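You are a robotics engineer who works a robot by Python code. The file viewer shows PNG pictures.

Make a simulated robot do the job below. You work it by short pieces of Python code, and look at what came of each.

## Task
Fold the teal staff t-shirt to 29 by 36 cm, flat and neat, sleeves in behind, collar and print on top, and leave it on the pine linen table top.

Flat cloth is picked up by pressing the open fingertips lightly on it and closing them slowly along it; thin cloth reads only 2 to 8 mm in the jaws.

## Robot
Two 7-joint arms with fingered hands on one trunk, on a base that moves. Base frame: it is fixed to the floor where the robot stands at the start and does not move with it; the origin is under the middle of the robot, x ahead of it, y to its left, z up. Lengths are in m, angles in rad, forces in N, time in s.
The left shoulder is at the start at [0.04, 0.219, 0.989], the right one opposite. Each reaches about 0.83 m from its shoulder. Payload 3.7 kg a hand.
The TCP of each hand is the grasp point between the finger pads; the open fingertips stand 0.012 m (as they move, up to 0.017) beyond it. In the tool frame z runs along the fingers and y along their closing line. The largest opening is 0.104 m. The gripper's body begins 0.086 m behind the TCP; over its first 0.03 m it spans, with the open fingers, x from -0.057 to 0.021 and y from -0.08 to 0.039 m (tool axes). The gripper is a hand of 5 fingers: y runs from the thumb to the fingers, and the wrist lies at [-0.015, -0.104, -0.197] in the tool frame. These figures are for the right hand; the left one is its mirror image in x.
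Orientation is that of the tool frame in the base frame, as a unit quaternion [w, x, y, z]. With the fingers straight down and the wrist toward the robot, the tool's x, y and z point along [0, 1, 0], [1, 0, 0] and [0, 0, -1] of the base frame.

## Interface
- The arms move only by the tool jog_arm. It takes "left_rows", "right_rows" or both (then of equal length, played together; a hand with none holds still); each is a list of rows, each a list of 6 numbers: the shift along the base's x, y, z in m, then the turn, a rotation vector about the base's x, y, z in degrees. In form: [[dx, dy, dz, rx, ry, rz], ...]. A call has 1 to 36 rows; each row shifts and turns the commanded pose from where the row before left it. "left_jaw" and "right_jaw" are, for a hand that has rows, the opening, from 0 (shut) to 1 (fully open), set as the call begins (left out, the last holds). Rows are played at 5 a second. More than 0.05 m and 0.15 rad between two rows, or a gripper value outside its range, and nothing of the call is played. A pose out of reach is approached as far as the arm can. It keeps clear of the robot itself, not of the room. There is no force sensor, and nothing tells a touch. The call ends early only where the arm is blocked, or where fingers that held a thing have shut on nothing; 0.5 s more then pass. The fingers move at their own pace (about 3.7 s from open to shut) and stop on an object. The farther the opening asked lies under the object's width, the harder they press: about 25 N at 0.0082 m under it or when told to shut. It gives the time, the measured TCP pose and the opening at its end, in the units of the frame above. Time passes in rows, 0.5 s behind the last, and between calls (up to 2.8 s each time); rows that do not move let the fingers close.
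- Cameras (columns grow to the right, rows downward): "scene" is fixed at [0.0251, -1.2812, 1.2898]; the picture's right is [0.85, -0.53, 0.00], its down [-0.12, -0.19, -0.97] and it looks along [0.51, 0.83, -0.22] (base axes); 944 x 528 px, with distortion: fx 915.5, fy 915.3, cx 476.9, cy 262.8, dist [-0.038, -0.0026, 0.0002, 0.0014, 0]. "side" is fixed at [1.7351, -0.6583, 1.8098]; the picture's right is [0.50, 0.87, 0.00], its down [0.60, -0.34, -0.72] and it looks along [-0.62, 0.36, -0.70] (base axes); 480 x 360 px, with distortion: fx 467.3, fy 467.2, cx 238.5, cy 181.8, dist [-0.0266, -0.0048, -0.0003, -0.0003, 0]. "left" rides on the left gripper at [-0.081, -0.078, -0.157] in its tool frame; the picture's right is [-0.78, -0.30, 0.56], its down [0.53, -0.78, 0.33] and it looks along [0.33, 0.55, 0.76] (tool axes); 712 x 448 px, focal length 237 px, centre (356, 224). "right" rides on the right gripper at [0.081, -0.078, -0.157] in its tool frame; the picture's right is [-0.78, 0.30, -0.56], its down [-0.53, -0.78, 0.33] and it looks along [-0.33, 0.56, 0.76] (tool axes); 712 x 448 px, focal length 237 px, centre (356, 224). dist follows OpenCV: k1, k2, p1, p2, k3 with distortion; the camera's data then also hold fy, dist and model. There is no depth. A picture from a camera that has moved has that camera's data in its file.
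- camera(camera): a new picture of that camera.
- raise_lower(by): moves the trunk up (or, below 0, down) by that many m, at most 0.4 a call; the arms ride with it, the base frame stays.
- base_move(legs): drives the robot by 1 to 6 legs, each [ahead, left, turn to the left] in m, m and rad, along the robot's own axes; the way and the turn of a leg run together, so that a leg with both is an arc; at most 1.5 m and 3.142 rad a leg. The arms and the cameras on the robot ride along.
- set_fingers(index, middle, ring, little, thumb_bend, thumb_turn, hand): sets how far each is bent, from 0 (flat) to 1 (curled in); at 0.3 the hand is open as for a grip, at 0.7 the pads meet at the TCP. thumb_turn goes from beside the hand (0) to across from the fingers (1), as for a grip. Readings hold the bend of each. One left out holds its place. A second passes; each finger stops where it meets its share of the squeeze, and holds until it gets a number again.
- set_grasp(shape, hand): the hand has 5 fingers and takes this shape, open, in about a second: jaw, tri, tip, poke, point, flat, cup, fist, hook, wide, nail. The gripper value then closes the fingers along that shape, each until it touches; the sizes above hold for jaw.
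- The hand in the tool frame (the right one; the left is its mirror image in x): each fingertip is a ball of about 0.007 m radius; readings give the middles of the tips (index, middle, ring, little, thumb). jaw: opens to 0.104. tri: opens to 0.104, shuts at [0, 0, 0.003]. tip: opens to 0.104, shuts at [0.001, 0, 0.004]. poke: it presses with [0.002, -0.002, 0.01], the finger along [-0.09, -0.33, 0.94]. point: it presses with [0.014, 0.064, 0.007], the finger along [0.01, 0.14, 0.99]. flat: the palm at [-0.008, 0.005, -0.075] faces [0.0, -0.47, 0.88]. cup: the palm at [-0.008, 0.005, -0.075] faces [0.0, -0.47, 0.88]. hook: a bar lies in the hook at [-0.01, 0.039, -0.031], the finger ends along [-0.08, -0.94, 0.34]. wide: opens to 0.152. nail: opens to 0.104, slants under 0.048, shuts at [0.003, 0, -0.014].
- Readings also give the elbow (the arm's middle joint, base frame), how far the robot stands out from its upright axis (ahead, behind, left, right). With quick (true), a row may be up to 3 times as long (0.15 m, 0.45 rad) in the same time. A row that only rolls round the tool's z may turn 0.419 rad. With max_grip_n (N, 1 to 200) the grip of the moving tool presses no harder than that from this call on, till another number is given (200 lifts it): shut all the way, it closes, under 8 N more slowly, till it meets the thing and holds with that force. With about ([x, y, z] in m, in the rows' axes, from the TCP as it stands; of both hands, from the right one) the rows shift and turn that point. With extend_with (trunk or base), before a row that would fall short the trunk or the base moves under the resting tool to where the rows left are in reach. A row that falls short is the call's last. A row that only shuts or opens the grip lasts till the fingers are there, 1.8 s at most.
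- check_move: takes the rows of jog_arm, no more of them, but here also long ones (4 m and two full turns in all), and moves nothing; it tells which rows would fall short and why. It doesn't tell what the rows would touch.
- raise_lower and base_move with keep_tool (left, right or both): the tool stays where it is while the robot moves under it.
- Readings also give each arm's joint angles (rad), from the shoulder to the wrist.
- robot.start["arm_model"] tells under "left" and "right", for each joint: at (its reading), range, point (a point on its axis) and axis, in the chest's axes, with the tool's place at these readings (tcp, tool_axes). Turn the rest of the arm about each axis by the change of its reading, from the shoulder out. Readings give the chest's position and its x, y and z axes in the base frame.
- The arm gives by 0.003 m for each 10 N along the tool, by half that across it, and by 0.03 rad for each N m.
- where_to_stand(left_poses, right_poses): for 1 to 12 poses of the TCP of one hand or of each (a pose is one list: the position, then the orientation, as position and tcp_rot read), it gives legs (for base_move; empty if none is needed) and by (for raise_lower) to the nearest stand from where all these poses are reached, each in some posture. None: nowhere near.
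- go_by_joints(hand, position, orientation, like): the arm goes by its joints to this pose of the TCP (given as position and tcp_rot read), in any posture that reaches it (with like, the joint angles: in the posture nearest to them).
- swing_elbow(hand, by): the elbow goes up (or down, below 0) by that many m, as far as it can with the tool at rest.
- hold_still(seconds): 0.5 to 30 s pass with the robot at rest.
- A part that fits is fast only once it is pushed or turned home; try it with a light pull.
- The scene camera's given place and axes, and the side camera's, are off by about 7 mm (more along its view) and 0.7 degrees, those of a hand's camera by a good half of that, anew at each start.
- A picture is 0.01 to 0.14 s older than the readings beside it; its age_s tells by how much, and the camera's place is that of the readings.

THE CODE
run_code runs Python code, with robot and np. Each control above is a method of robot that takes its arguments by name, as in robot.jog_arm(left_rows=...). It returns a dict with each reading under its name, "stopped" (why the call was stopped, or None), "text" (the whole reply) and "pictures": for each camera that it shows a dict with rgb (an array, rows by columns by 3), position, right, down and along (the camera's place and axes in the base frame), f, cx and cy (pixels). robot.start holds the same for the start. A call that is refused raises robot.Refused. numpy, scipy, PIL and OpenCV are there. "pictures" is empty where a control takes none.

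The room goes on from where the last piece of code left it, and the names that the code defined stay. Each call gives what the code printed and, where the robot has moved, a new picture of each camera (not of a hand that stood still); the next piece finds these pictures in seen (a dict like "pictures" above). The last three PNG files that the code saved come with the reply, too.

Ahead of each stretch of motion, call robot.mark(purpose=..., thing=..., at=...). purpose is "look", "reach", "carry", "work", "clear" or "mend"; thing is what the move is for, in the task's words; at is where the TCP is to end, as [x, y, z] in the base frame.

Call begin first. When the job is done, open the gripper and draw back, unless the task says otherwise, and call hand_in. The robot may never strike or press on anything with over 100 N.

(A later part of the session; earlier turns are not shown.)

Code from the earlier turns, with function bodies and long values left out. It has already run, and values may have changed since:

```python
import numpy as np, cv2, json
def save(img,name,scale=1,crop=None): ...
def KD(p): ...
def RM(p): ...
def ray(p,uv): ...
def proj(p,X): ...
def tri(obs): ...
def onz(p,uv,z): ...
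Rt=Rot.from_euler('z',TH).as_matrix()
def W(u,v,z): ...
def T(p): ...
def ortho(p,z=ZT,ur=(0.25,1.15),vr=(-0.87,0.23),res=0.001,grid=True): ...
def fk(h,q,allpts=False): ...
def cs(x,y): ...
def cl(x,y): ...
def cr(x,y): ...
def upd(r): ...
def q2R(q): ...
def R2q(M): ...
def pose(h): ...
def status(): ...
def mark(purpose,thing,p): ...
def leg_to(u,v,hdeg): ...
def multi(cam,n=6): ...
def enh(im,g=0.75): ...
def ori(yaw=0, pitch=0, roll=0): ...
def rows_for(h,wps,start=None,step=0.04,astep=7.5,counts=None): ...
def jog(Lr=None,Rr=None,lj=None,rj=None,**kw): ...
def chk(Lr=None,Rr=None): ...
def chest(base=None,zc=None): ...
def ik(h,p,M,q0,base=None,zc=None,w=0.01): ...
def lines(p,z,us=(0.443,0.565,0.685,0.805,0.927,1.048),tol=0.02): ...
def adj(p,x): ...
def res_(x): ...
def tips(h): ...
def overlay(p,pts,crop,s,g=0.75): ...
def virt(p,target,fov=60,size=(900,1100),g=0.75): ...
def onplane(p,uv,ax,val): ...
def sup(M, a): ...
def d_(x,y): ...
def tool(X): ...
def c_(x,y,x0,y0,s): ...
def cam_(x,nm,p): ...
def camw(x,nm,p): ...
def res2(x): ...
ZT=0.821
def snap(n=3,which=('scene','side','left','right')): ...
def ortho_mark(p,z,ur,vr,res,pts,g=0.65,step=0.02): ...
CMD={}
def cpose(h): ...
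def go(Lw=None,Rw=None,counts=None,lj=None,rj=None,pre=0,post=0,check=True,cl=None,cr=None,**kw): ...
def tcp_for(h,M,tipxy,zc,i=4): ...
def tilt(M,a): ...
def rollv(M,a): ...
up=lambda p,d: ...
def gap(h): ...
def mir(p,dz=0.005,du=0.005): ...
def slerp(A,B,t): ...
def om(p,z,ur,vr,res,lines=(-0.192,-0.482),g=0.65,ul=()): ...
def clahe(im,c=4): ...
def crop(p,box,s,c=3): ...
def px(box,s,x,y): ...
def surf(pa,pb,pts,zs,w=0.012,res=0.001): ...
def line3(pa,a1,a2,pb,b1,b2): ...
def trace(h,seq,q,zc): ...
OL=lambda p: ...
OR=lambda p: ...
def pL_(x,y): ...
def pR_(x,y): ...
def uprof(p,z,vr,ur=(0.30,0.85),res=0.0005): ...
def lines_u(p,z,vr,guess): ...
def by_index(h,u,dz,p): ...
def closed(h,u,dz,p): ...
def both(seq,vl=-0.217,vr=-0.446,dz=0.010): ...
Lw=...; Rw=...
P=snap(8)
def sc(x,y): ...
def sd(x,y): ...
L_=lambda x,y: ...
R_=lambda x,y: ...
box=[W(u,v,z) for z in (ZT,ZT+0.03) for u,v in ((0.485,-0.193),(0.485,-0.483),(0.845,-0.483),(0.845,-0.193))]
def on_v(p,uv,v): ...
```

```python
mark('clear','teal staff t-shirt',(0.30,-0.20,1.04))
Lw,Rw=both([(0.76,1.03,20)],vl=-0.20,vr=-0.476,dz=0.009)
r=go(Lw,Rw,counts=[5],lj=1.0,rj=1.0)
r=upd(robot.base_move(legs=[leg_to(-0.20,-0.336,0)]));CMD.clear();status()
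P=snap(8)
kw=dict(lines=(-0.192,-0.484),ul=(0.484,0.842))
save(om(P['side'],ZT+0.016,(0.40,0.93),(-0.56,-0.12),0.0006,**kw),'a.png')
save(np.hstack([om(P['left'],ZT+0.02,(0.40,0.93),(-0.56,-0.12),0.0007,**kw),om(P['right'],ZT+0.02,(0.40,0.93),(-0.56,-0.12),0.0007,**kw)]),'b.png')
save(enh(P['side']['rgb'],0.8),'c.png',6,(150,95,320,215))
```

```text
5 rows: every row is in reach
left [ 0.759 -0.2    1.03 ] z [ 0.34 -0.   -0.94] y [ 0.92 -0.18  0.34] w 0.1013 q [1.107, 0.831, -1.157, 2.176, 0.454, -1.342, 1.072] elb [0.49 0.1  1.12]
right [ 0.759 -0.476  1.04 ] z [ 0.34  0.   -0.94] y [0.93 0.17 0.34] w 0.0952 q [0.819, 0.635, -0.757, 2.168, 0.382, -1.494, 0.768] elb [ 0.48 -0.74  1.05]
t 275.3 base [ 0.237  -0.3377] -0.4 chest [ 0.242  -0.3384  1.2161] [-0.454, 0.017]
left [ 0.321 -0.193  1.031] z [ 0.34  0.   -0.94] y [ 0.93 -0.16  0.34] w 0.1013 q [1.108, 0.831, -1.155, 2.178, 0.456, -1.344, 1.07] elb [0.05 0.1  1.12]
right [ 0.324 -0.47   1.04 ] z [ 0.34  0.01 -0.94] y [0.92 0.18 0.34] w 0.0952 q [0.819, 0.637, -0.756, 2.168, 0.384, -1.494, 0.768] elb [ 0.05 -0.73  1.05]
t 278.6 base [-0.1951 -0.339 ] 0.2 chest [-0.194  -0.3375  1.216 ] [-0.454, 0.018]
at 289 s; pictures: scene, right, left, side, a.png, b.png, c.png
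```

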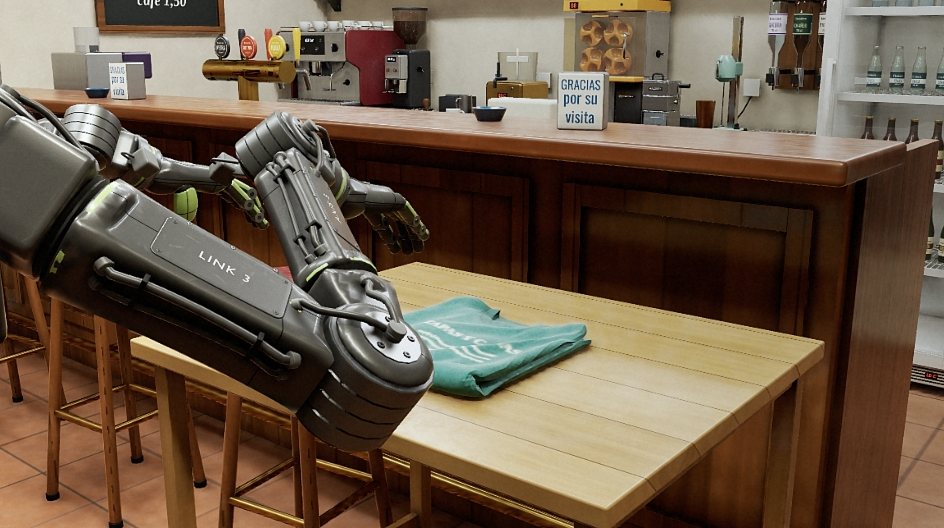

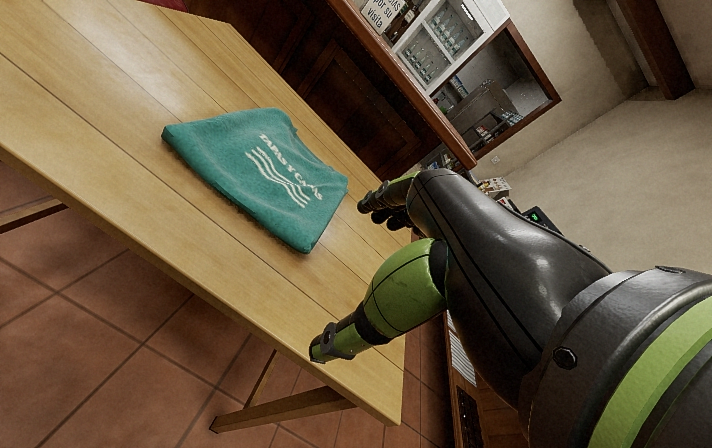

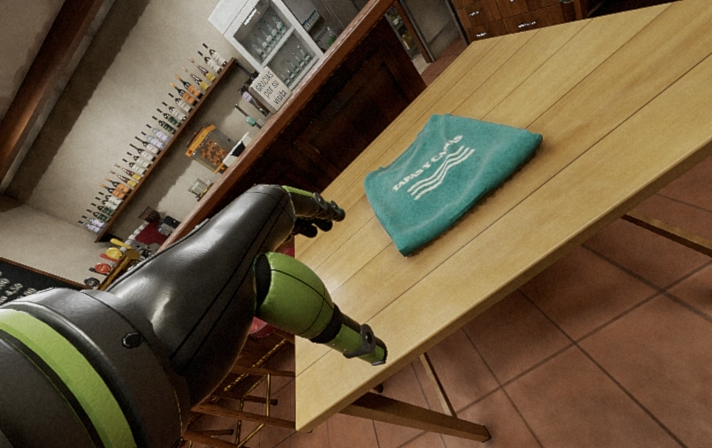

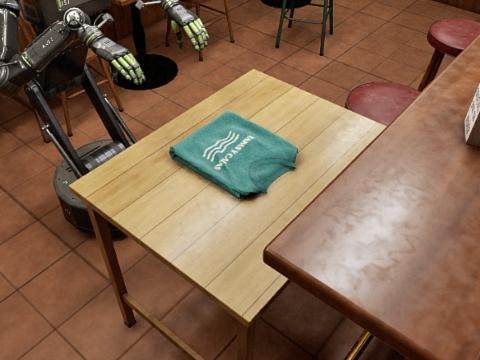

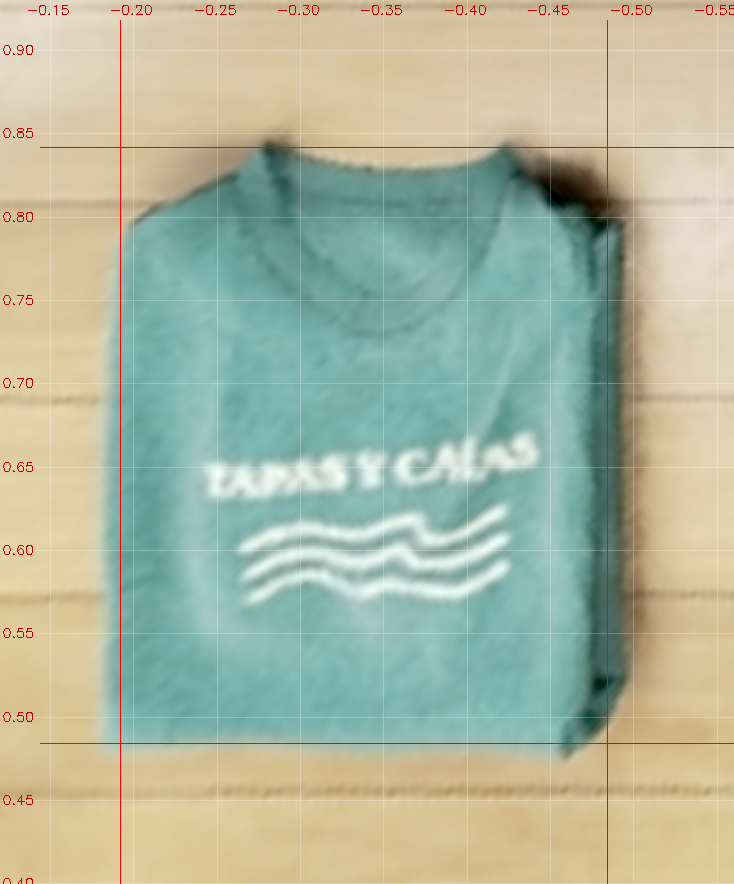

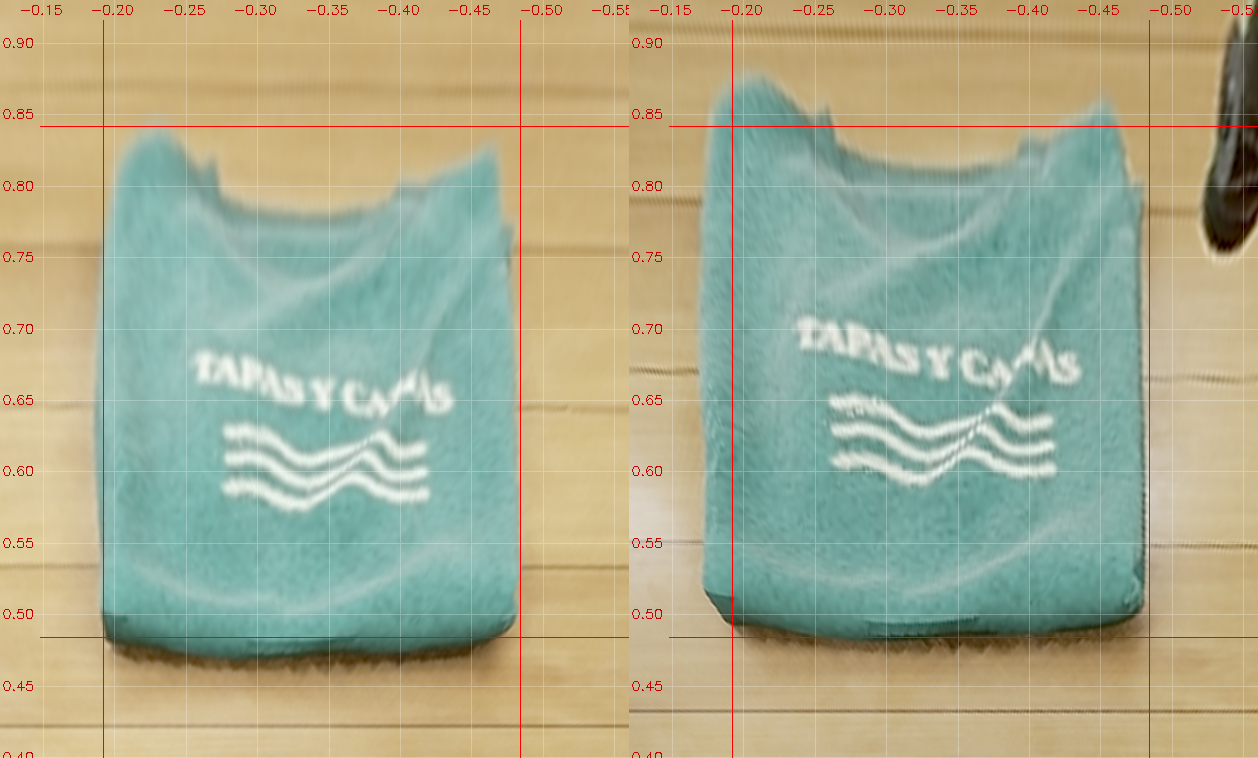

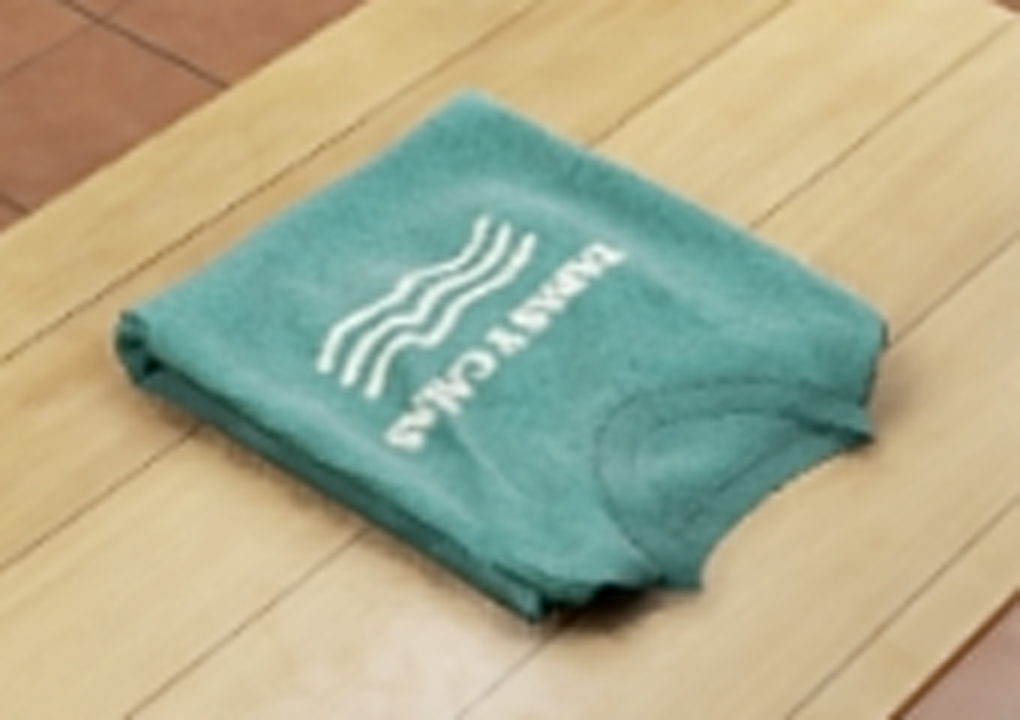

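Request:
hand_in()

```text
Handed in.
```

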